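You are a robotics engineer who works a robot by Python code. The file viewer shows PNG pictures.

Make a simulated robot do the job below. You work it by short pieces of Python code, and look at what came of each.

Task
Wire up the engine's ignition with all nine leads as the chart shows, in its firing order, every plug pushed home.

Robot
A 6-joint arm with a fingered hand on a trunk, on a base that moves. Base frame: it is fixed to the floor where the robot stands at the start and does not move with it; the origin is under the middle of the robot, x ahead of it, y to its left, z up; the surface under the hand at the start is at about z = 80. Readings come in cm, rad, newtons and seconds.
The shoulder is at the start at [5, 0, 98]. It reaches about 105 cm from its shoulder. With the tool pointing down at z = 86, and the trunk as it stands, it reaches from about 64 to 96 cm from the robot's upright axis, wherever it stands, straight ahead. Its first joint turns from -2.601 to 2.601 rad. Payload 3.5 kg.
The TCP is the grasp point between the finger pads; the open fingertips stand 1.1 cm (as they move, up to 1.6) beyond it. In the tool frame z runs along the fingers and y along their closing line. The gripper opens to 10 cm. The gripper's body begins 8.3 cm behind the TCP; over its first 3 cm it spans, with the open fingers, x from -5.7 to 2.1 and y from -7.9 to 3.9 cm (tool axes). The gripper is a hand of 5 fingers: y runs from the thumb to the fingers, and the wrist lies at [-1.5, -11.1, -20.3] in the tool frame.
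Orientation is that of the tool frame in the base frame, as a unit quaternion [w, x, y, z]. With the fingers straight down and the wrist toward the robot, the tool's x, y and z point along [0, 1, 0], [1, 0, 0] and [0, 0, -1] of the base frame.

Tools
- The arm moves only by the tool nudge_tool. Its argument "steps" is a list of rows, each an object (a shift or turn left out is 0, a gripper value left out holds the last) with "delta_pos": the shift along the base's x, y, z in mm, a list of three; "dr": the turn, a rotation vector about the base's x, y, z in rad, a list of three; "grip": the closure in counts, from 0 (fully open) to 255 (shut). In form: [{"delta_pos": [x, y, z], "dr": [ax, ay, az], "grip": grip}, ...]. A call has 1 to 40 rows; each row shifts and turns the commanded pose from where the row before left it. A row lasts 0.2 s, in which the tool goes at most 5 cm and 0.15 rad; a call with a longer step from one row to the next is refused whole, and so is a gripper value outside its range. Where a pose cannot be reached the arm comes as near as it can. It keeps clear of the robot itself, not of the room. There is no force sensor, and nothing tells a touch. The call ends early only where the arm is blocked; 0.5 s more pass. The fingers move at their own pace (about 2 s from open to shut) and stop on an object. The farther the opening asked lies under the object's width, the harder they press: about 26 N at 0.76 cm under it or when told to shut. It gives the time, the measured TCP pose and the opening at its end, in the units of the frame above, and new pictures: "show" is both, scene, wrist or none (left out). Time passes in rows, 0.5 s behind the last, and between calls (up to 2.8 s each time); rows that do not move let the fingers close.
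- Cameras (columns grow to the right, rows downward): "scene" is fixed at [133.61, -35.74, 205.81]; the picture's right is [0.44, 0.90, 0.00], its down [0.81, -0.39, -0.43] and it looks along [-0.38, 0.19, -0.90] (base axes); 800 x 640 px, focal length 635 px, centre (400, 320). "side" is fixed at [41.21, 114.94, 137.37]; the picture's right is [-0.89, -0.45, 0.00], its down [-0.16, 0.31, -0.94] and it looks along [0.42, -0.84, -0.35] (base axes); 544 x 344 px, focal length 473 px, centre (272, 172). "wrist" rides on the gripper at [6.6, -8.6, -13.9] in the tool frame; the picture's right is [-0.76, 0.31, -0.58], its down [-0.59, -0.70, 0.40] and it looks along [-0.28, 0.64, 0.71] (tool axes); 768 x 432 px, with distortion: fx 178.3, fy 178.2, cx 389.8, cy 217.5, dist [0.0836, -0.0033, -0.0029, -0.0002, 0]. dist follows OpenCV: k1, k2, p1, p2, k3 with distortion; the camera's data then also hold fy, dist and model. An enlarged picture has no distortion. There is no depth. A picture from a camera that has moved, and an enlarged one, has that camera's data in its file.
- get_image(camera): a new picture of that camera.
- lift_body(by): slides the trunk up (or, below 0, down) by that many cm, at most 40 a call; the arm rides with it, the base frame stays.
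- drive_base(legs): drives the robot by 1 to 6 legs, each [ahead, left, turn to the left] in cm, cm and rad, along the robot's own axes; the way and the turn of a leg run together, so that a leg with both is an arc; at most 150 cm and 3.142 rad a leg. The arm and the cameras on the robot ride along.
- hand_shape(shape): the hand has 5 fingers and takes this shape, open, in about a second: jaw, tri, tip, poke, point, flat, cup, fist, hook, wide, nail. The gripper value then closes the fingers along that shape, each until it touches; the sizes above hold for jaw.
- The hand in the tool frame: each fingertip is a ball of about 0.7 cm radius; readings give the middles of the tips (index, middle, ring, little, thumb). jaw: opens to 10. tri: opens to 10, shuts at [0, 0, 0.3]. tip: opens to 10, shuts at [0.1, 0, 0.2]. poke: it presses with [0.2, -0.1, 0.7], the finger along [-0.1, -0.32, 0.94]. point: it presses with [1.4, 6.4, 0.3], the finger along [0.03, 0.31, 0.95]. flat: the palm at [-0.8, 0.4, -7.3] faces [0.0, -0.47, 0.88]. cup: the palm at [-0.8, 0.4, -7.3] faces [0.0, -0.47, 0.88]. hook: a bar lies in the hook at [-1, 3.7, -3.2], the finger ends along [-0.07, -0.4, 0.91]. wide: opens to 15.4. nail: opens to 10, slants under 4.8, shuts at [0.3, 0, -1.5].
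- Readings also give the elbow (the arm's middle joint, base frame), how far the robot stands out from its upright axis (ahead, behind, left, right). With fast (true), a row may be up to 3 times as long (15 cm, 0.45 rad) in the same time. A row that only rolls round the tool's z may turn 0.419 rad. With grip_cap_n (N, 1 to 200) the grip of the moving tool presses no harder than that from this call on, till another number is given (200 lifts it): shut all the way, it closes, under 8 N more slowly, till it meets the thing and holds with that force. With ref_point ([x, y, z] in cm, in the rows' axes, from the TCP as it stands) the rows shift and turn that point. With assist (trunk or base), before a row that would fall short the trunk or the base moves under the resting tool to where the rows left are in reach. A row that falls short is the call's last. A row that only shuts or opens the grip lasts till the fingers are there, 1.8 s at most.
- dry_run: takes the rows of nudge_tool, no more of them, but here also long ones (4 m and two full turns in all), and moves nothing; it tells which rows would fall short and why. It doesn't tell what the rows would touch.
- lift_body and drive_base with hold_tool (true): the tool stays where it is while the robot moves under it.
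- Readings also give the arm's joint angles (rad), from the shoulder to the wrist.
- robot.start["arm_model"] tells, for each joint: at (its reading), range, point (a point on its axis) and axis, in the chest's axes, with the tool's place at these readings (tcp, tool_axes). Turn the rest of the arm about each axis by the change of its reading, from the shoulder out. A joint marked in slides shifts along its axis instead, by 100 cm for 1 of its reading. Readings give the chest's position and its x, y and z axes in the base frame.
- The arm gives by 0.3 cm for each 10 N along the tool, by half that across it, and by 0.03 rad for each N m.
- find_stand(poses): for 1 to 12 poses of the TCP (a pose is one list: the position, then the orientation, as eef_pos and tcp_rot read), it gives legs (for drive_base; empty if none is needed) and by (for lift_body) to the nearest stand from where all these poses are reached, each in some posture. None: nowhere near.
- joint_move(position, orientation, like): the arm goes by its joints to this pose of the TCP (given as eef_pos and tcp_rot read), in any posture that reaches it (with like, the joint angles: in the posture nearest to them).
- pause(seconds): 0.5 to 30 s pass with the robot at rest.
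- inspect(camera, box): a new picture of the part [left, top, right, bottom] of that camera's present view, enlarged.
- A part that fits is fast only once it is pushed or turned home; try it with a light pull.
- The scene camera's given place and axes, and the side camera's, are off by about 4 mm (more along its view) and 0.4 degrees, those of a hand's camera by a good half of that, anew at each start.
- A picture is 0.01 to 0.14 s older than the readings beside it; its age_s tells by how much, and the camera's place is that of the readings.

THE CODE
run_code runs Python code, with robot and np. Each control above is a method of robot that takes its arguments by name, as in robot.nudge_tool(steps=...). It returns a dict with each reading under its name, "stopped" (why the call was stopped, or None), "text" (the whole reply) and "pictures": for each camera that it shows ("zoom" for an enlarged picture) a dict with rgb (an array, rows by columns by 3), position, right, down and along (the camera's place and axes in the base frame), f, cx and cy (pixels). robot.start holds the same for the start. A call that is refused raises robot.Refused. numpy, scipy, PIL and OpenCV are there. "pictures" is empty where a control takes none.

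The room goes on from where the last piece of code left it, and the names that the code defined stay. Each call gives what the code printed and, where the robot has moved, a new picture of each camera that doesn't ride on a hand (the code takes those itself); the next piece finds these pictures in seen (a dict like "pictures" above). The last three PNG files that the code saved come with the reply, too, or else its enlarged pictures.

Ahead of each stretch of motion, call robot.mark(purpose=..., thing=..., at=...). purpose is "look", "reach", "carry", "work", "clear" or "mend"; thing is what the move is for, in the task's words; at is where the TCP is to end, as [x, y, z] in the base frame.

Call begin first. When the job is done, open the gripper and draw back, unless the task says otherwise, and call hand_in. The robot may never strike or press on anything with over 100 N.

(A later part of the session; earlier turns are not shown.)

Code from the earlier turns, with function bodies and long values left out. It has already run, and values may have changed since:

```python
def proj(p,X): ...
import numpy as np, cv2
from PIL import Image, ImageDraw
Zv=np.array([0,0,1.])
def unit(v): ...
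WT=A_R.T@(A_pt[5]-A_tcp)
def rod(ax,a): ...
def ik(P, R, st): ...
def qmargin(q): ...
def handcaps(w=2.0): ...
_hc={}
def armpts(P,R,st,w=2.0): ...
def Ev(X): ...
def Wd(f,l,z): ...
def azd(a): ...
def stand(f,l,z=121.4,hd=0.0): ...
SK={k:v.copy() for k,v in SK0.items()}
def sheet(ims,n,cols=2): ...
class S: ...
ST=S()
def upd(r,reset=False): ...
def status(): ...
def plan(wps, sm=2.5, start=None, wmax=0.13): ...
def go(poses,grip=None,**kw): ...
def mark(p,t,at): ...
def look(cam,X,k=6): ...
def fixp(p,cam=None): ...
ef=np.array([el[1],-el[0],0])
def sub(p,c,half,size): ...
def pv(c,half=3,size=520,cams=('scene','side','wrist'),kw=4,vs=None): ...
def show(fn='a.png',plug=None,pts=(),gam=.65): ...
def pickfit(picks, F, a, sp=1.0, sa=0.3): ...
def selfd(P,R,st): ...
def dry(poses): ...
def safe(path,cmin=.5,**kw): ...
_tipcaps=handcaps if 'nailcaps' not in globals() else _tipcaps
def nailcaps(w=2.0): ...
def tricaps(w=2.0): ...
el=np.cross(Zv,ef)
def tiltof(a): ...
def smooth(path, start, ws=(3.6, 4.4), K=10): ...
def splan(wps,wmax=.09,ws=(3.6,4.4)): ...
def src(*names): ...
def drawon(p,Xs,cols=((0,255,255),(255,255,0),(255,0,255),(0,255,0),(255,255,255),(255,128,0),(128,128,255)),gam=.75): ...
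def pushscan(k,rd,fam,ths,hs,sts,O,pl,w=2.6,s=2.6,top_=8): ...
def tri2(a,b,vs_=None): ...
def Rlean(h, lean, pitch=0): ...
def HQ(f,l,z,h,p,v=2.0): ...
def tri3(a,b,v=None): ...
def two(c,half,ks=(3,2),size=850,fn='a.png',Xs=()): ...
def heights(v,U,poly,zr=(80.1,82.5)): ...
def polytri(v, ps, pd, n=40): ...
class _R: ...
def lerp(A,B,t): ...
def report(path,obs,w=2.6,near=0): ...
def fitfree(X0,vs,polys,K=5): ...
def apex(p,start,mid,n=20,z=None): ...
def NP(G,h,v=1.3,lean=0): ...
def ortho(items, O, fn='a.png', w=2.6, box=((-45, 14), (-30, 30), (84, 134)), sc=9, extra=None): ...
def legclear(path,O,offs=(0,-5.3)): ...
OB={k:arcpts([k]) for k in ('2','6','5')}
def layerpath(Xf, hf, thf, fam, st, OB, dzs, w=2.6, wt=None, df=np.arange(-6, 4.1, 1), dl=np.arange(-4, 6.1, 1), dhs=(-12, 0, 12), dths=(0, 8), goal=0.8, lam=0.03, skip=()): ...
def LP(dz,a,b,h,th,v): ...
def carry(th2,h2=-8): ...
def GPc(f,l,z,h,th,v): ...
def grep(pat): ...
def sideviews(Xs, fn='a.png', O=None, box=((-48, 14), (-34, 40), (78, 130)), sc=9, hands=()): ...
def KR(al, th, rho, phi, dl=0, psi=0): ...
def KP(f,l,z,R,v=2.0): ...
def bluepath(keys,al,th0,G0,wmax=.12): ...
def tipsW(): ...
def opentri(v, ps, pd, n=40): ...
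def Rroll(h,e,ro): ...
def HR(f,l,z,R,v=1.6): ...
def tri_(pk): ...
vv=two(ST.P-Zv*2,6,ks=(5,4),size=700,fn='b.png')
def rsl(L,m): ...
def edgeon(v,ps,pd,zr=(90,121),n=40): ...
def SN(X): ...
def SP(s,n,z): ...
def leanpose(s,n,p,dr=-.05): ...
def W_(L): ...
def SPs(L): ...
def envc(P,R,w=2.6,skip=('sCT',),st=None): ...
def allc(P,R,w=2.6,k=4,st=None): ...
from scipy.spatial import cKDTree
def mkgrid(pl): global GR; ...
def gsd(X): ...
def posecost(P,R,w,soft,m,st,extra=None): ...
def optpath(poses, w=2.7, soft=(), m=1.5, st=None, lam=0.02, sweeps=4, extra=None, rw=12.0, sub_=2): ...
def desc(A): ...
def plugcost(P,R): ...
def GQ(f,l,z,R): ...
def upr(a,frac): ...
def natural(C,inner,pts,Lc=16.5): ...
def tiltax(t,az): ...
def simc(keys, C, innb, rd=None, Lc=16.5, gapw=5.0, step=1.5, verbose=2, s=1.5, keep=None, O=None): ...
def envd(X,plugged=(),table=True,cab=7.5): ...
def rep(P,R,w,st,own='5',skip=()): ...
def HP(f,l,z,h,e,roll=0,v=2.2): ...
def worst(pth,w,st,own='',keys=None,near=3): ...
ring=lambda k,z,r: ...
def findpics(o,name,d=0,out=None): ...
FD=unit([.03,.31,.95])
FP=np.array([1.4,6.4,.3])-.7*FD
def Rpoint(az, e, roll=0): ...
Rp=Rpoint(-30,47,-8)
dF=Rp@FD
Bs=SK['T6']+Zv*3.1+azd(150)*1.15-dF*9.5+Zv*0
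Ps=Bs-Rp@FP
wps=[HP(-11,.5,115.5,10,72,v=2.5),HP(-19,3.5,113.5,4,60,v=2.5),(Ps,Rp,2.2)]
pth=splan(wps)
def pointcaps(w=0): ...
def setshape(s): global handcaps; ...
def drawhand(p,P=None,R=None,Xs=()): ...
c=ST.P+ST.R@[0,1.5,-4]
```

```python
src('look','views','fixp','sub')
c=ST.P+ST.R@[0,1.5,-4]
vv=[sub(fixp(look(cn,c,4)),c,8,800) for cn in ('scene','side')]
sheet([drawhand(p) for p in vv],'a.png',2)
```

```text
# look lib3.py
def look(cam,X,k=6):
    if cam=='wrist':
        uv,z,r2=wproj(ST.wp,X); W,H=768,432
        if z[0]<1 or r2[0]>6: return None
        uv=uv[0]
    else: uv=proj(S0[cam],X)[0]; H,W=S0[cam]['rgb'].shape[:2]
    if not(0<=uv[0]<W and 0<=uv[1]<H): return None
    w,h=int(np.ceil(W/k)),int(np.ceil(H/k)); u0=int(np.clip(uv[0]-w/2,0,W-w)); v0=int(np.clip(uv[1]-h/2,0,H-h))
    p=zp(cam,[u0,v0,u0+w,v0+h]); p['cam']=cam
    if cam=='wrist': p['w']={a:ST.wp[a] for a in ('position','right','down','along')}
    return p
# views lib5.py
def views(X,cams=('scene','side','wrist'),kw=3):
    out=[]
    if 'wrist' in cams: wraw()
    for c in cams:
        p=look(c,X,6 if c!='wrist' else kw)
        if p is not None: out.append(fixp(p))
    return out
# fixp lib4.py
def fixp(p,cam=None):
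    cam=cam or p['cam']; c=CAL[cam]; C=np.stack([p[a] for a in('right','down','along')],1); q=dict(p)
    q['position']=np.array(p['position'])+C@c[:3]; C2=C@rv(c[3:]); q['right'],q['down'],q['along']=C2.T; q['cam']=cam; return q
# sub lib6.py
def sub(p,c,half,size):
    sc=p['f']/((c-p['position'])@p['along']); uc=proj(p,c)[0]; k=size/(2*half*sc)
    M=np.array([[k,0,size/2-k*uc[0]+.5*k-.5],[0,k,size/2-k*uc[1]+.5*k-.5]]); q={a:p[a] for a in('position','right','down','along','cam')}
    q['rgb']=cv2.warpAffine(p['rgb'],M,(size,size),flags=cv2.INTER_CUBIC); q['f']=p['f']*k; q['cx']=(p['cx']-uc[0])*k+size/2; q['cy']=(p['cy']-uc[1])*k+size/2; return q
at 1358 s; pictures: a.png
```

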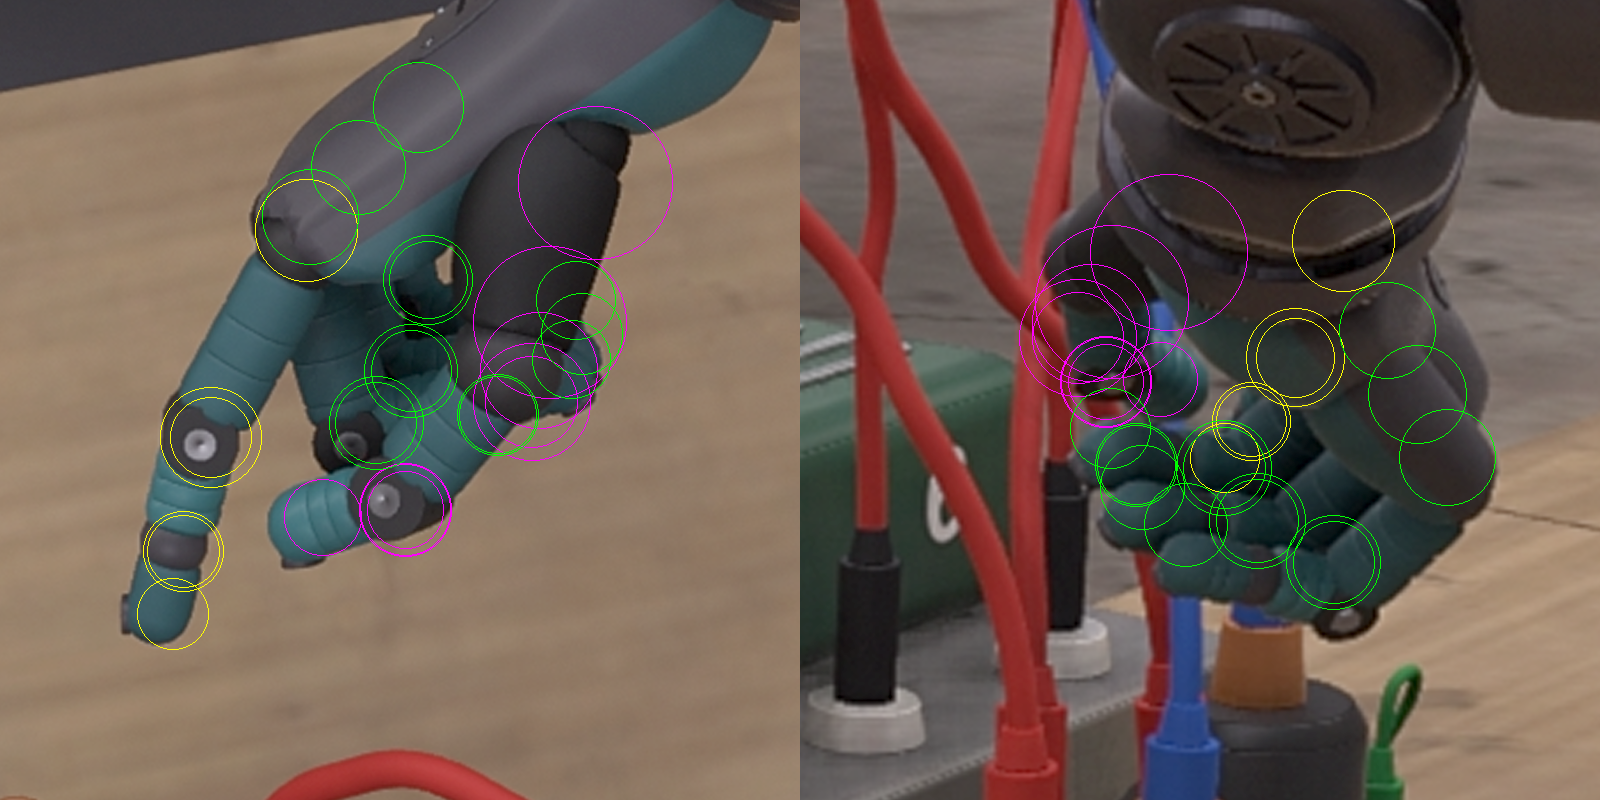

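```python
OB0={k:v_.copy() for k,v_ in OB.items()}
def shiftO(O,d,z0=94,z1=114,pw=1.): return O+np.outer(np.clip((O[:,2]-z0)/(z1-z0),0,1.1)**pw,d)
OB['6']=shiftO(OB0['6'],ef*1.9-el*.7); OB['b']=shiftO(OB0['b'],ef*3.3+el*.2,96,115,1.3); OB['2']=shiftO(OB0['2'],ef*.6)
E=Ev(OB['b']); wgt=np.clip((E[:,1]+16)/8,0.25,1); OB['b']=OB0['b']+(OB['b']-OB0['b'])*wgt[:,None]
TR={k:cKDTree(OB[k]) for k in OB}
FP=np.array([1.35,6.43,-.31])
def pokescan(k,azs,es,ros,sts,own,topn=8,pl=None):
    pl=pl or ST.plugged; out=[]
    for az in azs:
      for e in es:
        for ro in ros:
            R=Rpoint(az,e,ro); B=SK[k]+Zv*3.0+azd(az+180)*1.15; P=B-R@FP
            for st in sts:
                qs=ik(P,R,st); q=qs[0]; m=qmargin(q)
                if m<.05 or selfd(P,R,st)<.5: continue
                X,r,n=armpts(P,R,st,2.); far=np.linalg.norm(X-B,axis=1)>1.0; D=envd(X,pl,True,cab=3.4)
                c=min((round(float((d-r)[far if kk=='p'+k else slice(None)].min()),1),kk) for kk,d in D.items())
                cl={}
                for kk in OB:
                    d=TR[kk].query(X)[0]-r-.35
                    if kk==own: d=np.where(far,d,9)
                    cl[kk]=(round(float(d.min()),1),str(n[d.argmin()]))
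                oth=min((v_,kk) for kk,v_ in cl.items() if kk!=own)
                out.append((min(oth[0][0],1.5)+min(c[0],.5)+min(cl[own][0],.4),az,e,ro,Ev([st[0],st[1],0])[0][:2].round().tolist(),c,oth,'own',cl[own],q[3:].round(2))); break
    out.sort(key=lambda x:-x[0])
    for o in out[:topn]: print(round(o[0],1),*o[1:])
pokescan('T6',(-40,-30,-20),(35,45,55,62),(-100,-80,-60,-45,-30,0,30,60),[ST.st,stand(-95,11,121,-.035)],'6',14)
print(); pokescan('TC',(-50,-35,-20),(45,55,62),(-100,-80,-60,-45,-30,0),[ST.st,stand(-95,11,121,-.035)],'b',8)
v=two(Wd(-12,-5,104),16,ks=(2,2),size=900,Xs=[OB[k][::2] for k in '6b23'])
```

```text
1.7 -30 35 -100 [-90.0, 11.0] (0.6, 'sT5') ((0.8, 'idx'), 'b') own (1.4, 'idx') [ 0.03 -1.76 -0.44  1.74]
1.7 -30 45 -100 [-90.0, 11.0] (0.9, 'pT6') ((0.8, 'idx'), 'b') own (1.3, 'idx') [ 0.02 -1.14 -0.43  1.15]
1.7 -30 45 -80 [-90.0, 11.0] (0.6, 'pT3') ((0.8, 'idx'), 'b') own (1.3, 'idx') [ 0.04 -1.2  -0.6   1.56]
1.7 -30 55 -100 [-90.0, 11.0] (0.8, 'pT6') ((0.8, 'idx'), 'b') own (1.1, 'idx') [ 0.03 -0.67 -0.55  0.69]
1.7 -30 55 -80 [-90.0, 11.0] (0.7, 'pT3') ((0.8, 'idx'), 'b') own (1.1, 'idx') [ 0.04 -0.82 -0.69  1.19]
1.6 -40 55 -100 [-90.0, 11.0] (0.7, 'pT3') ((0.7, 'idx'), '3') own (1.1, 'idx') [ 0.05 -0.85 -0.73  0.98]
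1.6 -40 62 -100 [-90.0, 11.0] (0.7, 'pT6') ((0.7, 'idx'), '3') own (1.0, 'idx') [ 0.06 -0.64 -0.81  0.79]
1.6 -30 62 -80 [-90.0, 11.0] (0.7, 'pT6') ((0.7, 'idx'), 'b') own (1.0, 'idx') [ 0.05 -0.63 -0.8   1.  ]
1.5 -40 45 -100 [-90.0, 11.0] (0.5, 'pT3') ((0.6, 'idx'), '3') own (1.3, 'idx') [ 0.04 -1.21 -0.66  1.31]
1.5 -30 62 -100 [-90.0, 11.0] (0.7, 'pT6') ((0.6, 'idx'), 'b') own (1.0, 'idx') [ 0.04 -0.46 -0.68  0.5 ]
1.4 -30 35 -80 [-90.0, 11.0] (0.2, 'pT3') ((0.8, 'idx'), 'b') own (1.4, 'idx') [ 0.04 -1.63 -0.61  1.99]
1.2 -40 62 0 [-90.0, 11.0] (0.8, 'pT6') ((0.3, 'thb'), '3') own (1.0, 'idx') [ 0.2  -0.56 -1.44  2.48]
1.2 -20 45 -100 [-90.0, 11.0] (0.7, 'pTC') ((0.3, 'idx'), 'b') own (1.2, 'idx') [ 0.02 -0.8  -0.21  0.7 ]
1.2 -20 45 -80 [-90.0, 11.0] (0.7, 'pTC') ((0.3, 'idx'), 'b') own (1.2, 'idx') [ 0.02 -1.11 -0.37  1.37]

2.4 -50 45 -100 [-90.0, 11.0] (0.9, 'pTC') ((2.6, 'idx'), '3') own (1.1, 'idx') [ 0.03 -1.22 -0.88  1.44]
2.4 -50 45 -80 [-90.0, 11.0] (0.9, 'pTC') ((2.6, 'idx'), '3') own (1.1, 'idx') [ 0.06 -1.2  -1.04  1.77]
2.4 -50 45 -60 [-90.0, 11.0] (0.9, 'pTC') ((2.6, 'idx'), '3') own (1.1, 'idx') [ 0.09 -1.13 -1.18  2.06]
2.4 -50 45 -45 [-90.0, 11.0] (0.9, 'pTC') ((2.2, 'thb'), '3') own (1.1, 'idx') [ 0.12 -1.07 -1.26  2.27]
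2.4 -50 45 -30 [-90.0, 11.0] (0.9, 'pTC') ((1.7, 'thb'), '3') own (1.1, 'idx') [ 0.14 -0.99 -1.33  2.47]
2.4 -50 55 -100 [-90.0, 11.0] (0.8, 'pTC') ((2.6, 'idx'), '3') own (1.0, 'idx') [ 0.04 -0.94 -0.91  1.19]
2.4 -50 55 -80 [-90.0, 11.0] (0.8, 'pTC') ((2.6, 'idx'), '3') own (1.0, 'idx') [ 0.06 -0.96 -1.06  1.56]
2.4 -50 55 -60 [-90.0, 11.0] (0.8, 'pTC') ((2.6, 'idx'), '3') own (1.0, 'idx') [ 0.09 -0.92 -1.2   1.88]
at 1358 s; pictures: a.png
```

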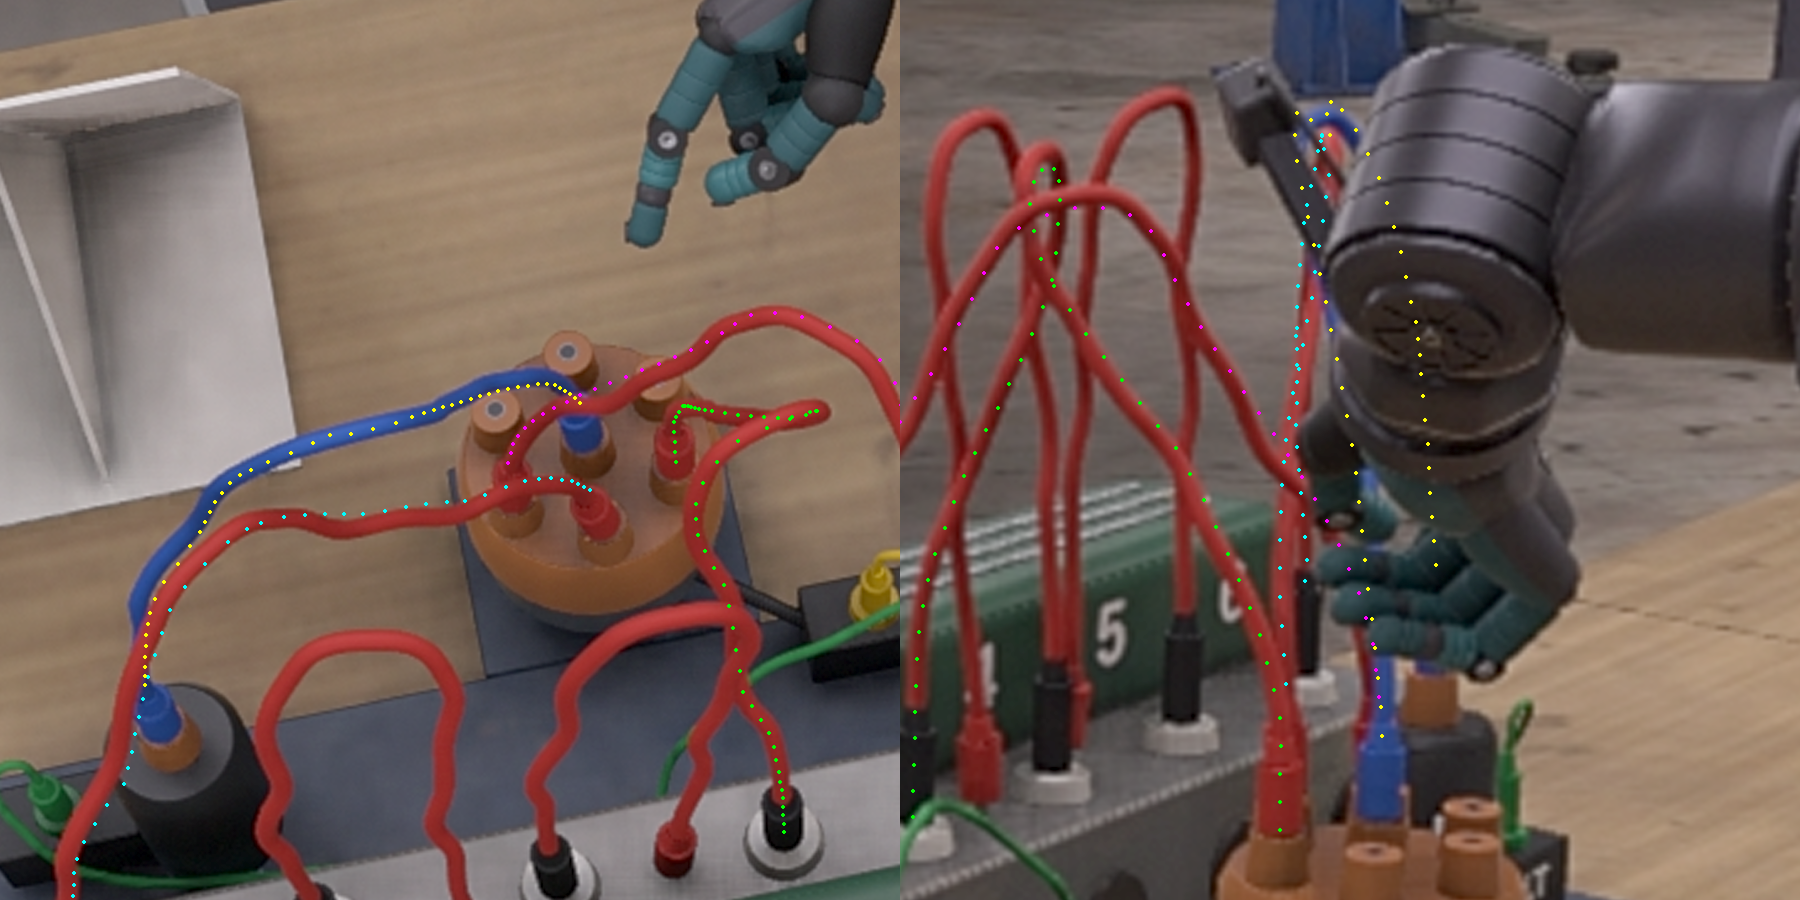

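```python
def FPose(B,az,e,ro,v=1.5): R=Rpoint(az,e,ro); return (B-R@FP,R,v)
def fplan(wps,B0=None,wmax=.11,ws=(2.6,3.4)):
    # the fingertip (not the TCP) follows straight lines
    B0=ST.Pc+ST.Rc@FP; L=plan([(P+R@FP,R,v) for P,R,v in wps],sm=0,start=(B0,ST.Rc),wmax=wmax); L=smooth(L,(B0,ST.Rc),ws); return [(B-R@FP,R) for B,R in L]
B6=SK['T6']+Zv*4.3+azd(147)*1.0
wps=[FPose(Wd(-18,3,102),-32,56,-70,1.5),FPose(Wd(-15.8,1.7,99.5),-33,59,-90,1.),FPose(B6,-33,59,-90,.7)]
pth=fplan(wps); print(worst(pth,2,ST.st))
mark('mend','red plug in tower 6, levered loose',pth[-1][0])
if safe(pth,.2,w=2.):
    go(pth)
    pv(SK['T6']+Zv*2.8,3.2,620); show('a.png',plug=(SK['T6']+Zv*.2,tiltax(10,-45),'red'),pts=[ST.P+ST.R@ST.tips[0]])
```

```text
{'2': (2.4, 'idx', 24), '6': (0.4, 'idx', 23), '5': (16.8, 'idx', 24), '4': (13.3, 'idx', 24), '3': (1.2, 'thb', 24), 'b': (0.9, 'idx', 24)}
rows 25 clear (-0.17, 'pT6', 'idx', 24) qmargin (np.float64(0.077), 12, array([ 0.12,  1.47,  0.  ,  0.02, -0.79, -0.93,  1.35])) jump 0.12 qend [ 0.23  1.41  0.    0.05 -0.67 -0.74  0.9 ]
   self 6.34
at 1358 s; pictures: none, as the robot has not moved
```

```python
if safe(pth,.2,w=2.,skip=('pT6',)):
    go(pth)
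    pv(SK['T6']+Zv*2.8,3.2,620); show('a.png',plug=(SK['T6']+Zv*.2,tiltax(10,-45),'red'),pts=[ST.P+ST.R@ST.tips[0]])
```

```text
rows 25 clear (0.4, 'pT3', 'idx', 21) qmargin (np.float64(0.077), 12, array([ 0.12,  1.47,  0.  ,  0.02, -0.79, -0.93,  1.35])) jump 0.12 qend [ 0.23  1.41  0.    0.05 -0.67 -0.74  0.9 ]
   self 6.34
t 1362.9 P [ 80.12 -17.85  95.11] E [-19.984   2.998  95.11 ] err [-0.013  0.156  0.013] rerr [-0.006 -0.003 -0.004] w 0.0 stopped None
   q [ 0.225  1.403  0.     0.045 -0.689 -0.747  0.916] stand [-90.126  11.004 120.97 ] -0.034 idx [ 1.39  6.14 -0.35] thb [ 1.81  2.94 -2.47]
at 1363 s; pictures: scene, side, a.png
```

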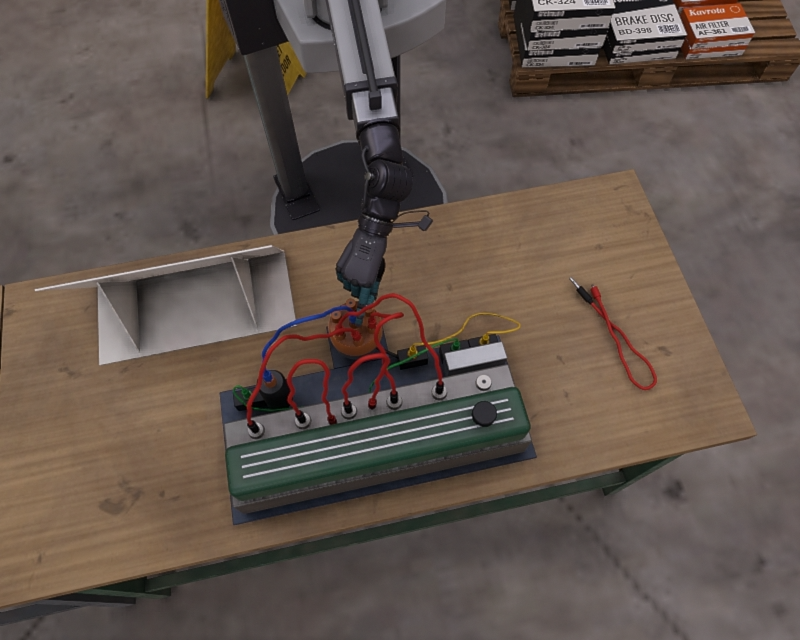

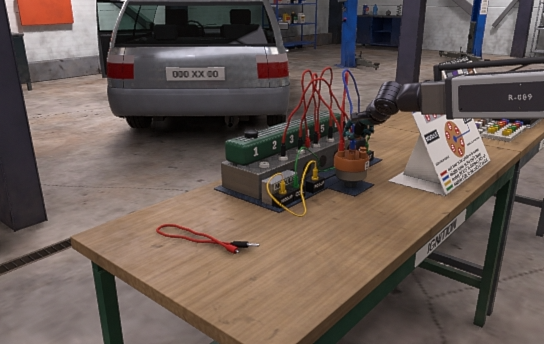

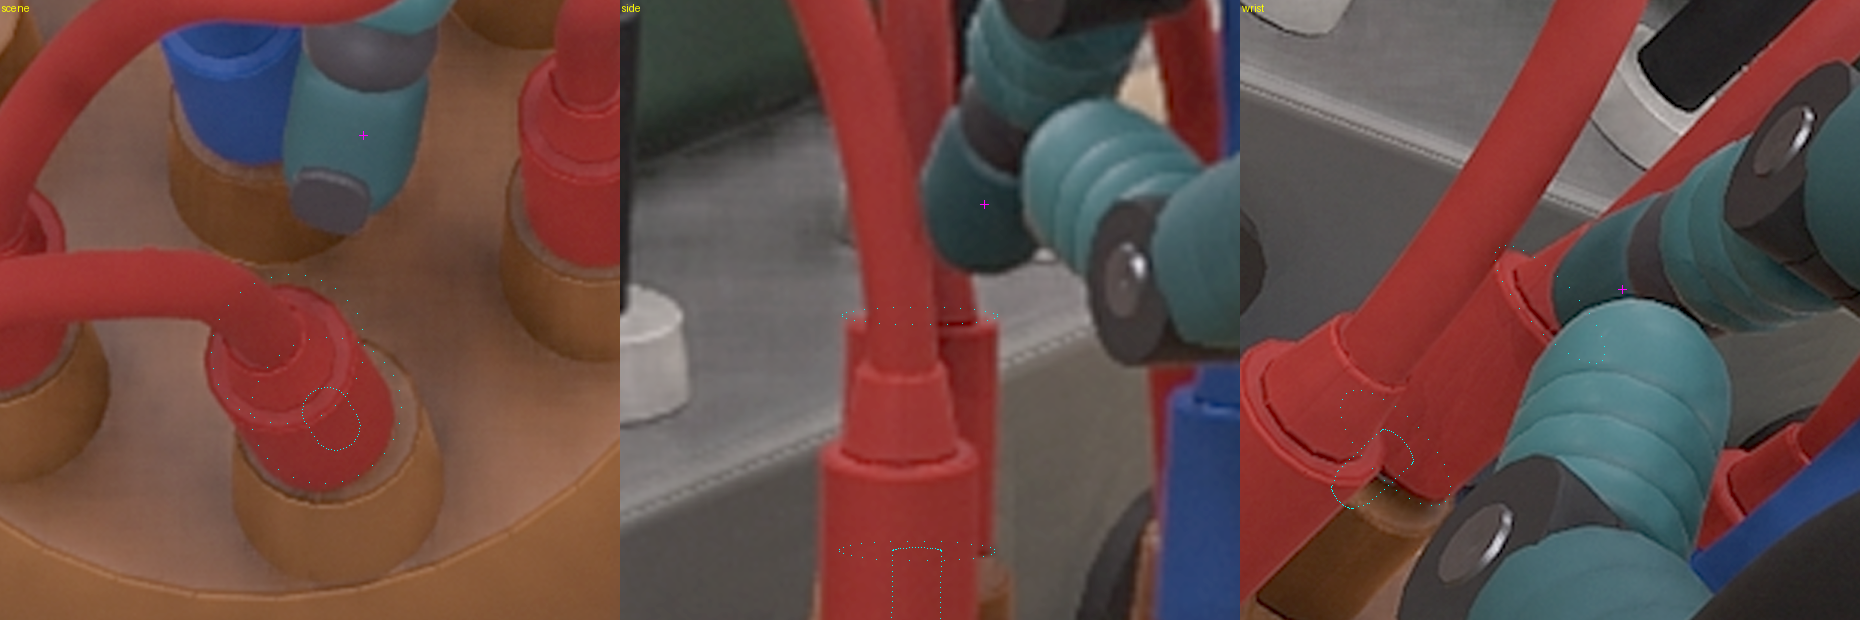

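```python
F6,a6=pickfit([(-2.35,286,357),(-2.35,922,322),(0,318,415),(0,918,550)],SK['T6']+Zv*.2,tiltax(10,-45)); print(Ev(F6),tiltof(a6))
Bn=ST.P+ST.R@ST.tips[0]; print('ball',Ev(Bn))
def ballpath(Bs,v=.25):
    B0=ST.P+ST.R@ST.tips[0]; return plan([(ST.Pc+(B-B0),None,vv_) for B,vv_ in Bs],sm=1.2)
u=azd(140); up=-a6; un=unit(u-up*(u@up))
Bc=F6+up*(2.4+.6)+un*1.16
print('contact',Ev(Bc),(Bc-SK['T6'])@u)
pth=ballpath([(Bc+up*.3,.35),(Bc,.2),(SK['T6']+u*1.0+Zv*2.95,.2),(SK['T6']+u*1.12+Zv*2.55,.2)])
mark('work','red plug in tower 6',pth[-1][0])
if dry(pth):
    go(pth); print('ball',Ev(ST.P+ST.R@ST.tips[0]))
    pv(SK['T6']+Zv*2.2,3.2,620); show('a.png',plug=(SK['T6'],-Zv,'red'),pts=[ST.P+ST.R@ST.tips[0]])
```

```text
resid [0.02, 0.03, 0.0, 0.01]
[[-13.14   -0.081  92.687]] [-7.   6.4]
ball [[-14.298   0.882  96.825]]
contact [[-13.651   0.321  95.837]] 0.5669914717195039
t 1365.7 P [ 80.33 -18.17  93.72] E [-19.705   2.736  93.72 ] err [-0.025  0.049  0.395] rerr [-0.007 -0.012 -0.003] w 0.0 stopped None
   q [ 0.229  1.374  0.     0.051 -0.712 -0.714  0.949] stand [-90.235  11.07  120.91 ] -0.034 idx [ 1.48  6.4  -0.44] thb [ 1.81  2.94 -2.47]
ball [[-13.789   0.57   95.63 ]]
at 1366 s; pictures: scene, side, a.png
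```

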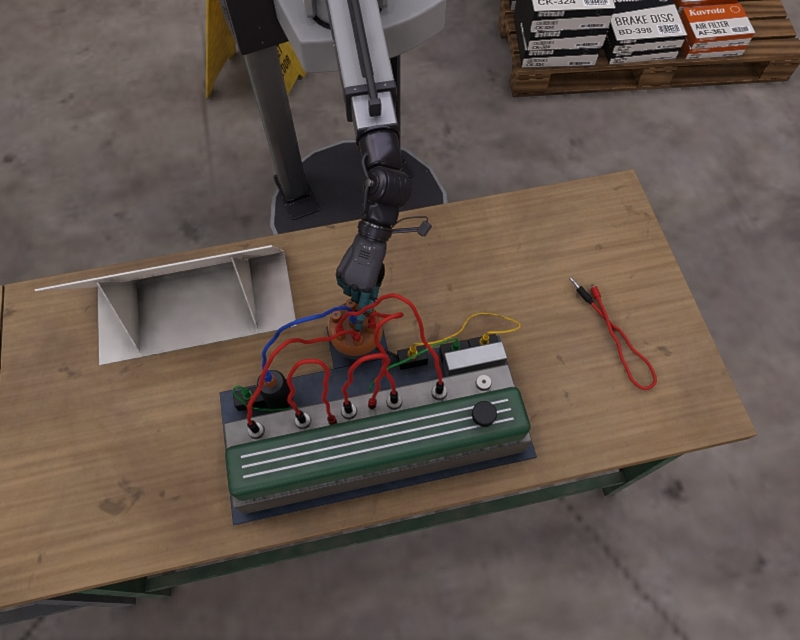

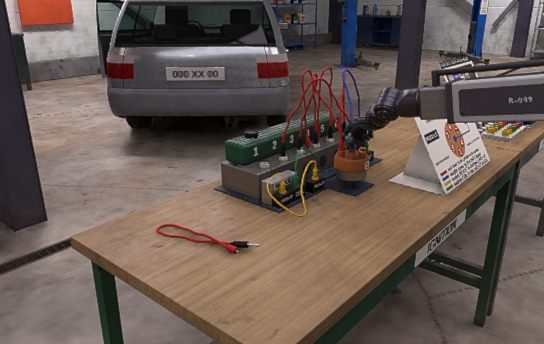

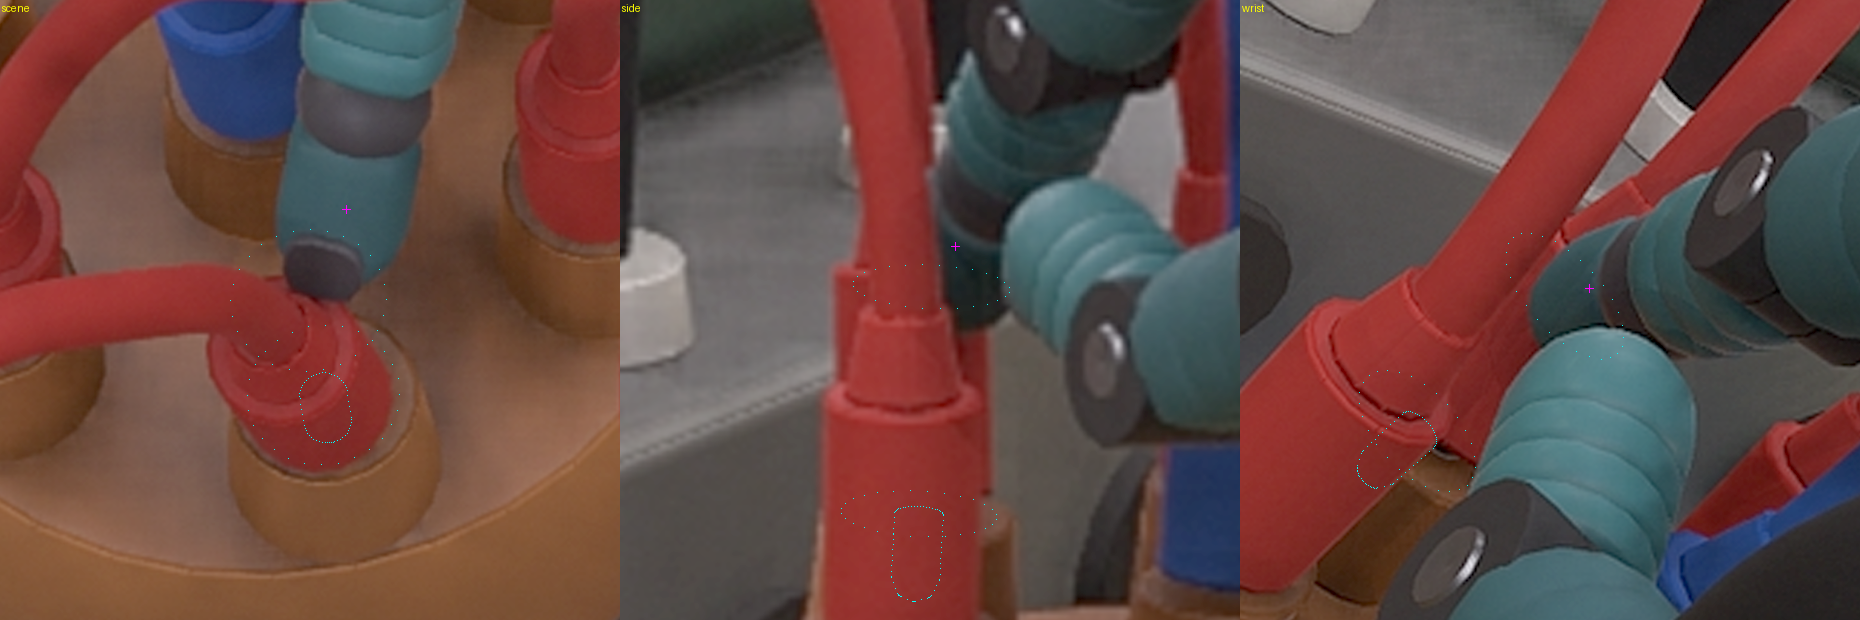

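```python
def pokescan2(k,uazs,azs,es,ros,sts,own,topn=8,pl=None,rad=(1.15,.6)):
    pl=pl or ST.plugged; out=[]
    for ua in uazs:
     for az in azs:
      for e in es:
        for ro in ros:
            R=Rpoint(az,e,ro); 
            # nail corner against the cone
            N=np.array([[x,.72,.55] for x in (-.3,0,.3)]+[[x,.72,0] for x in (-.42,.42)]); yv=unit(np.cross(FD,[1,0,0])); N=N[:,:1]*np.array([1.,0,0])+N[:,1:2]*yv+N[:,2:]*FD
            Nw=N@R.T+azd(ua)*1.17; nail=np.linalg.norm(Nw[:,:2],axis=1).min()-.5
            if nail<0: continue
            for st in sts:
                cl={}; c=(9,''); ok=True
                for rr,zz in zip(rad,(3.0,3.3)):
                    B=SK[k]+Zv*zz+azd(ua)*rr; P=B-R@FP; q=ik(P,R,st)[0]
                    if qmargin(q)<.05 or selfd(P,R,st)<.5: ok=False; break
                    X,r,n=armpts(P,R,st,2.); far=np.linalg.norm(X-B,axis=1)>1.0
                    c=min(c,(round(float((gsd(X)-r)[np.linalg.norm(X-B,axis=1)>2.].min()),1),''))
                    for kk in OB:
                        if kk==own and rr<1: continue
                        d=TR[kk].query(X)[0]-r-.35
                        if kk==own: d=np.where(far,d,9)
                        cl[kk]=min(cl.get(kk,(9,'')),(round(float(d.min()),1),str(n[d.argmin()])))
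                if not ok: continue
                oth=sorted((v_,kk) for kk,v_ in cl.items() if kk!=own)[:2]
                out.append((min(oth[0][0][0],1.5)+min(c[0],.5)+min(cl[own][0],.4),'u',ua,'az',az,e,ro,'nail %.2f'%nail,c[0],oth,'own',cl[own],q[3:].round(2))); break
    out.sort(key=lambda x:-x[0])
    for o in out[:topn]: print(round(o[0],1),*o[1:])
pokescan2('T6',(100,120,140,160),(-60,-50,-40,-30,-20),(45,55,62,70),(-110,-90,-70,-20,0,15,30,50,90),[ST.st],'6',16)
```

```text
1.6 u 100 az -20 62 -90 nail 0.10 0.7 [((0.7, 'idx'), '3'), ((0.7, 'idx'), 'b')] own (0.8, 'idx') [ 0.05 -0.33 -0.63  0.42]
1.6 u 100 az -20 70 -90 nail 0.10 1.0 [((0.7, 'idx'), 'b'), ((0.7, 'thb'), '3')] own (0.7, 'idx') [ 0.07 -0.22 -0.82  0.32]
1.6 u 120 az -30 62 -110 nail 0.03 1.2 [((0.7, 'idx'), '3'), ((0.8, 'idx'), 'b')] own (0.9, 'idx') [ 0.05 -0.34 -0.66  0.2 ]
1.6 u 120 az -30 70 -110 nail 0.00 1.4 [((0.7, 'mid'), 'b'), ((0.8, 'idx'), '3')] own (0.8, 'idx') [ 0.07 -0.21 -0.83  0.1 ]
1.5 u 100 az -20 45 -90 nail 0.10 0.5 [((0.6, 'idx'), '3'), ((0.6, 'idx'), 'b')] own (1.0, 'idx') [ 0.03 -1.   -0.3   1.08]
1.5 u 100 az -20 55 -110 nail 0.37 0.6 [((0.6, 'idx'), 'b'), ((0.7, 'idx'), '3')] own (0.9, 'idx') [ 0.04 -0.11 -0.44 -0.14]
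1.5 u 100 az -20 55 -90 nail 0.09 0.6 [((0.6, 'idx'), 'b'), ((0.7, 'idx'), '3')] own (0.8, 'idx') [ 0.04 -0.49 -0.48  0.57]
1.5 u 120 az -30 55 -110 nail 0.05 1.0 [((0.6, 'idx'), '3'), ((0.9, 'idx'), 'b')] own (1.0, 'idx') [ 0.04 -0.52 -0.52  0.37]
1.4 u 100 az -30 70 -110 nail 0.25 1.1 [((0.5, 'mid'), 'b'), ((0.6, 'idx'), '3')] own (0.7, 'idx') [ 0.07 -0.21 -0.83  0.1 ]
1.4 u 100 az -20 45 -110 nail 0.37 0.4 [((0.6, 'idx'), '3'), ((0.6, 'thb'), 'b')] own (1.0, 'idx') [ 0.03 -0.37 -0.19  0.1 ]
1.4 u 100 az -20 62 -110 nail 0.38 0.9 [((0.5, 'mid'), 'b'), ((0.7, 'idx'), '3')] own (0.8, 'idx') [ 0.05 -0.05 -0.61 -0.19]
1.4 u 120 az -30 45 -110 nail 0.06 0.8 [((0.5, 'idx'), '3'), ((1.0, 'idx'), 'b')] own (1.2, 'idx') [ 0.03 -1.   -0.36  0.83]
1.4 u 120 az -20 55 -110 nail 0.15 0.6 [((0.5, 'idx'), 'b'), ((0.9, 'idx'), '3')] own (1.0, 'idx') [ 0.04 -0.11 -0.44 -0.15]
1.4 u 120 az -20 62 -110 nail 0.13 0.9 [((0.5, 'idx'), 'b'), ((1.0, 'idx'), '3')] own (0.9, 'idx') [ 0.05 -0.05 -0.61 -0.19]
1.4 u 120 az -20 70 -110 nail 0.12 1.2 [((0.5, 'idx'), 'b'), ((1.0, 'idx'), '3')] own (0.8, 'idx') [ 0.07 -0.01 -0.8  -0.22]
1.3 u 100 az -40 70 -110 nail 0.12 0.9 [((0.4, 'idx'), '3'), ((0.8, 'mid'), 'b')] own (0.7, 'idx') [ 0.08 -0.37 -0.89  0.39]
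at 1366 s; pictures: none, as the robot has not moved
```

```python
FP=np.array([1.42,6.3,-.38])
pth=fplan([FPose(SK['T6']+Zv*3.9+azd(135)*.95,-31,60,-97,.5),FPose(SK['T6']+Zv*4.0+azd(128)*.65,-25,62,-115,.4)],wmax=.09,ws=(1.6,2))
print(worst(pth,2,ST.st))
mark('mend','red plug in tower 6, levered loose',pth[-1][0])
if safe(pth,.2,w=2.,skip=('pT6',)):
    go(pth); print('ball',Ev(ST.P+ST.R@ST.tips[0]))
    pv(SK['T6']+Zv*2.2,3.2,620); show('a.png',plug=(F6,a6,'red'),pts=[ST.P+ST.R@ST.tips[0]])
```

```text
{'2': (1.9, 'idx', 9), '6': (-0.2, 'idx', 8), '5': (16.2, 'idx', 11), '4': (12.7, 'idx', 9), '3': (0.6, 'thb', 0), 'b': (0.6, 'idx', 8)}
rows 12 clear (0.1, 'pTC', 'mid', 9) qmargin (np.float64(0.221), 5, array([ 0.3 ,  1.42,  0.  ,  0.04, -0.45, -0.65,  0.44])) jump 0.16 qend [ 0.38  1.44  0.    0.05 -0.12 -0.64 -0.14]
   self 4.91
at 1366 s; pictures: none, as the robot has not moved
```

```python
if safe(pth,.0,w=2.,skip=('pT6',)):
    go(pth); print('ball',Ev(ST.P+ST.R@ST.tips[0]))
    pv(SK['T6']+Zv*2.2,3.2,620); show('a.png',plug=(F6,a6,'red'),pts=[ST.P+ST.R@ST.tips[0]])
```

```text
rows 12 clear (0.1, 'pTC', 'mid', 9) qmargin (np.float64(0.221), 5, array([ 0.3 ,  1.42,  0.  ,  0.04, -0.45, -0.65,  0.44])) jump 0.16 qend [ 0.38  1.44  0.    0.05 -0.12 -0.64 -0.14]
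   self 4.91
t 1368.3 P [ 79.31 -21.54  95.72] E [-19.908  -0.779  95.72 ] err [-0.057  0.007  0.099] rerr [-0.004  0.001 -0.004] w 0.0 stopped None
   q [ 0.377  1.438  0.     0.051 -0.138 -0.639 -0.133] stand [-89.969  10.99  121.05 ] -0.034 idx [ 1.35  6.26 -0.22] thb [ 1.81  2.94 -2.47]
ball [[-13.651   0.389  96.457]]
at 1368 s; pictures: scene, side, a.png
```

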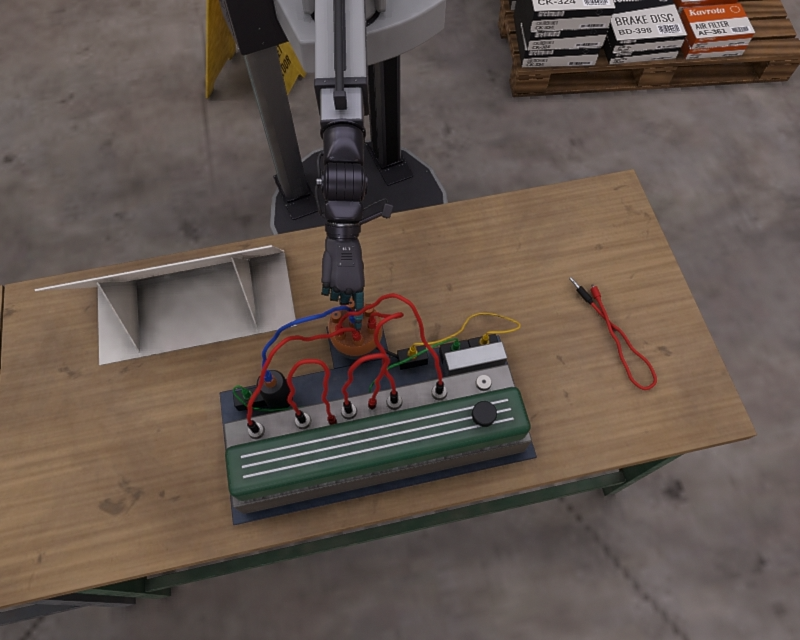

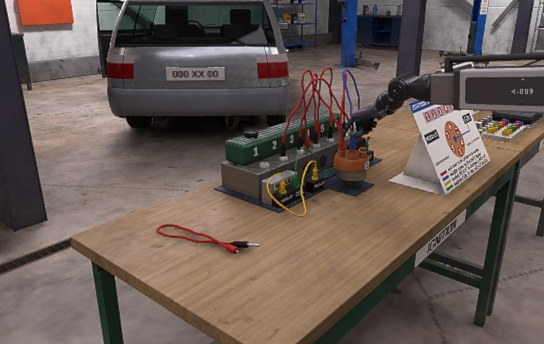

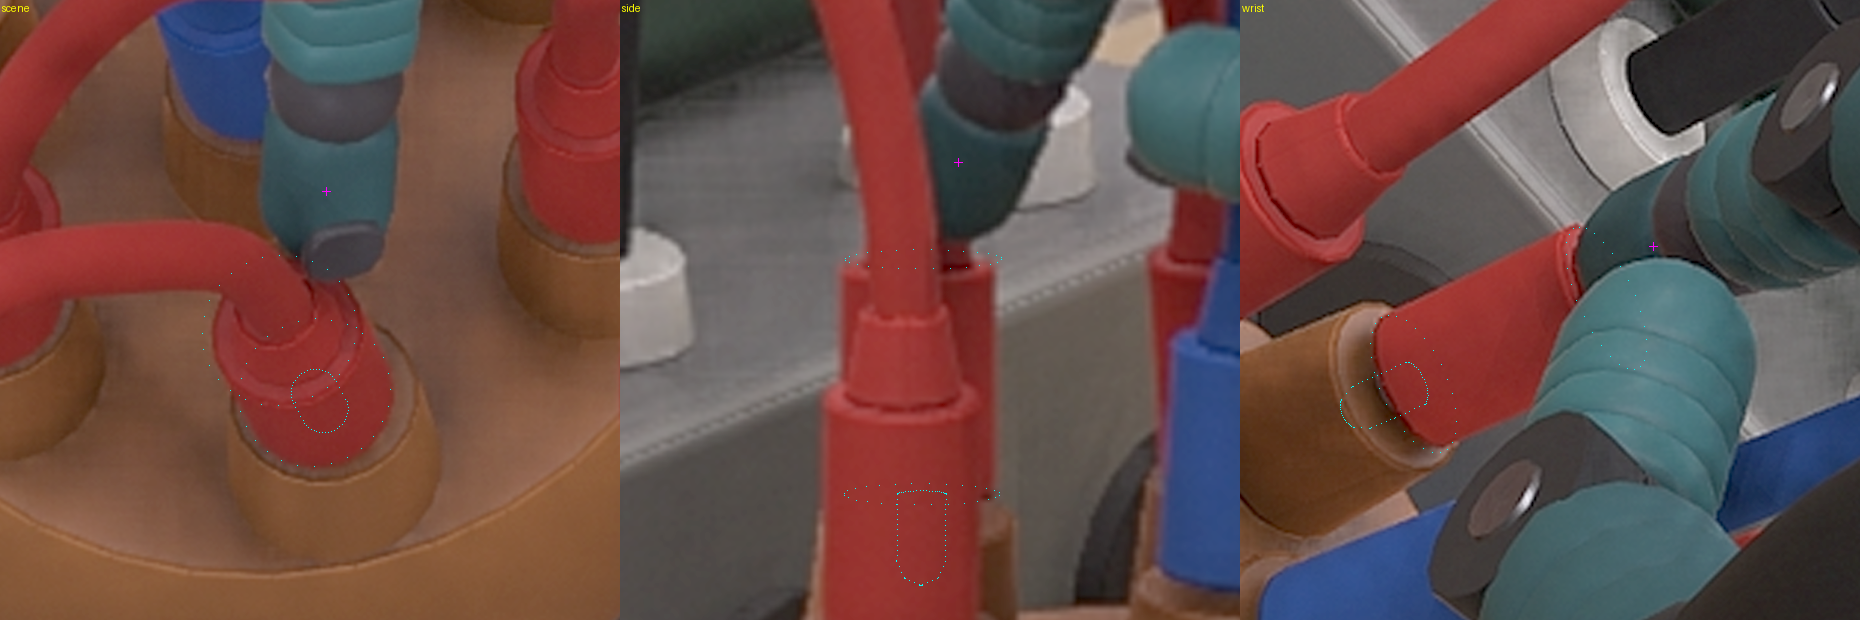

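```python
pth=plan([(ST.Pc-Zv*.5+azd(-45)*.04,None,.3),(ST.Pc-Zv*1.15+azd(135)*.05,None,.18)],sm=1.2)
mark('work','red plug in tower 6',pth[-1][0])
go(pth); print('ball',Ev(ST.P+ST.R@ST.tips[0]))
pv(SK['T6']+Zv*2.2,3.2,620); show('a.png',plug=(SK['T6'],-Zv,'red'),pts=[ST.P+ST.R@ST.tips[0]])
```

```text
t 1370.2 P [ 79.38 -21.5   94.86] E [-19.85   -0.724  94.86 ] err [0.039 0.005 0.389] rerr [-0.006 -0.024 -0.002] w 0.0 stopped None
   q [ 0.379  1.415  0.     0.049 -0.134 -0.593 -0.127] stand [-90.299  10.952 120.99 ] -0.034 idx [ 1.46  6.71 -0.64] thb [ 1.81  2.94 -2.47]
ball [[-13.223   0.64   96.2  ]]
at 1370 s; pictures: scene, side, a.png
```

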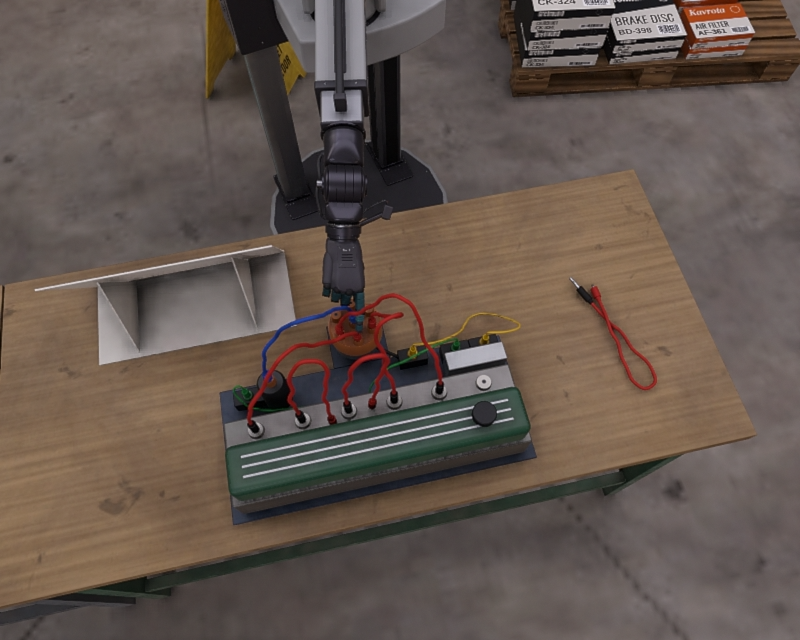

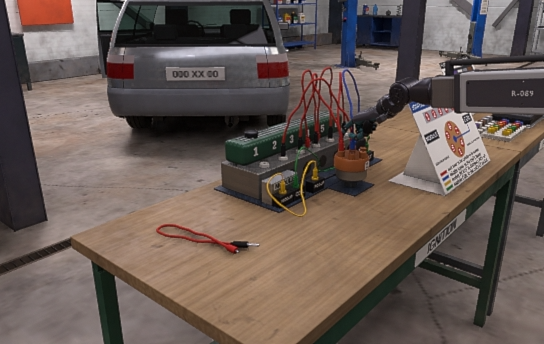

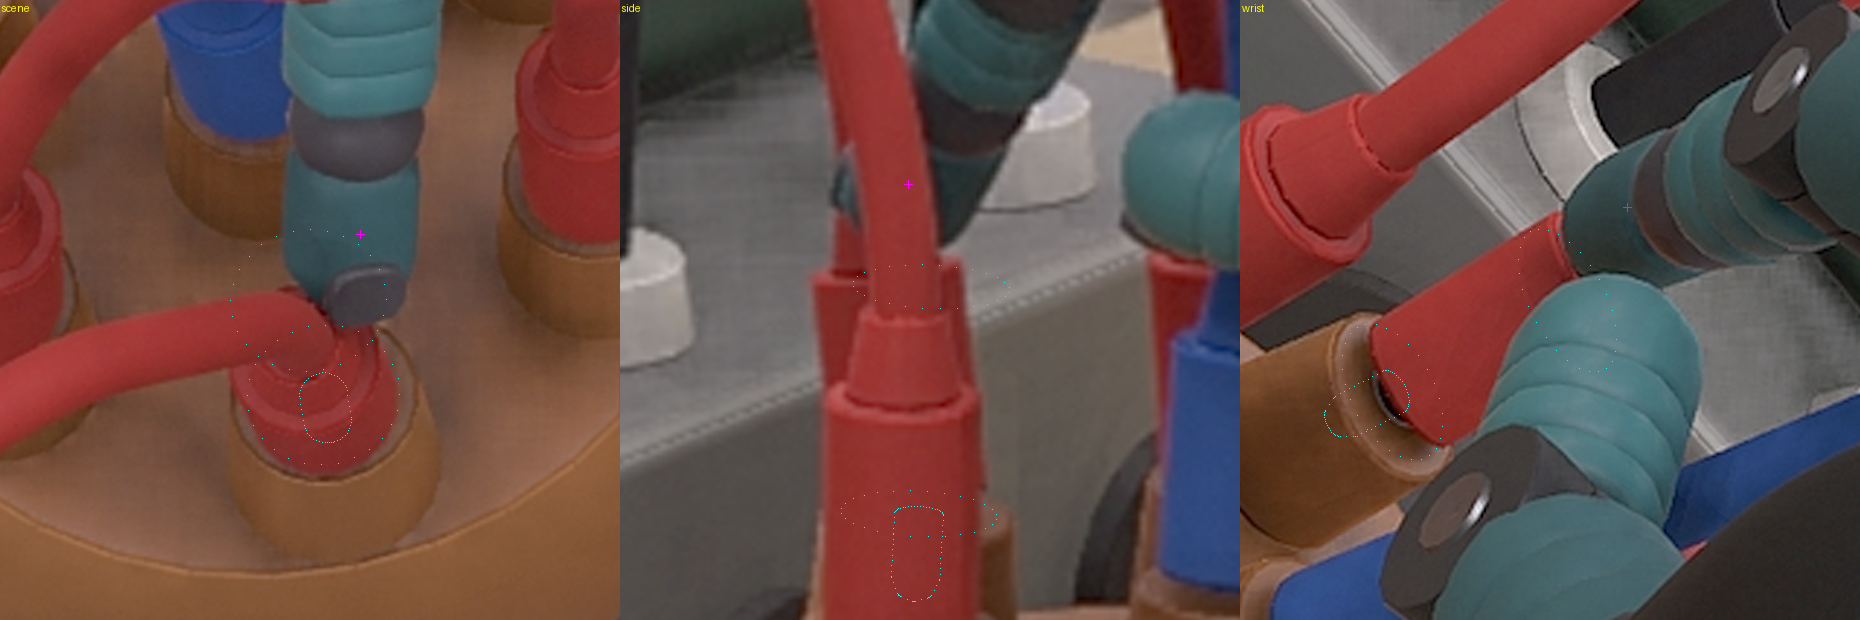

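```python
Bload=ST.P+ST.R@ST.tips[0]
Fl,al=pickfit([(-2.35,305,357),(-2.35,887,268),(0,321,398),(0,1413,381)],F6,a6); d=Bload-Fl; s_=-(d@al); print('loaded: tilt',tiltof(al),Ev(Fl),'ball s %.2f radial %.2f'%(s_,np.linalg.norm(d+s_*al)))
pth=plan([(ST.Pc+Zv*.6+azd(170)*.1,None,.35),(ST.Pc+Zv*1.75,None,.5)],sm=1.2)
mark('mend','red plug in tower 6, levered loose',pth[-1][0])
go(pth); print('ball',Ev(ST.P+ST.R@ST.tips[0]))
pv(SK['T6']+Zv*2.8,3.2,620); show('a.png',plug=(F6,a6,'red'),pts=[ST.P+ST.R@ST.tips[0]]+[F6-a6*s for s in (3.3,4,5)])
```

```text
resid [0.0, 0.0, 0.02, 0.02]
loaded: tilt [-12.8   2.5] [[-13.057  -0.045  92.701]] ball s 3.34 radial 1.25
t 1371.7 P [ 79.44 -21.55  96.16] E [-19.78   -0.758  96.16 ] err [ 0.099 -0.045 -0.061] rerr [-0.003 -0.001 -0.004] w 9.32 stopped None
   q [ 0.379  1.449  0.     0.049 -0.131 -0.648 -0.138] stand [-90.039  10.984 121.12 ] -0.034 idx [ 1.4   5.99 -0.29] thb [ 1.81  2.94 -2.47]
ball [[-13.797   0.483  96.926]]
at 1372 s; pictures: scene, side, a.png
```

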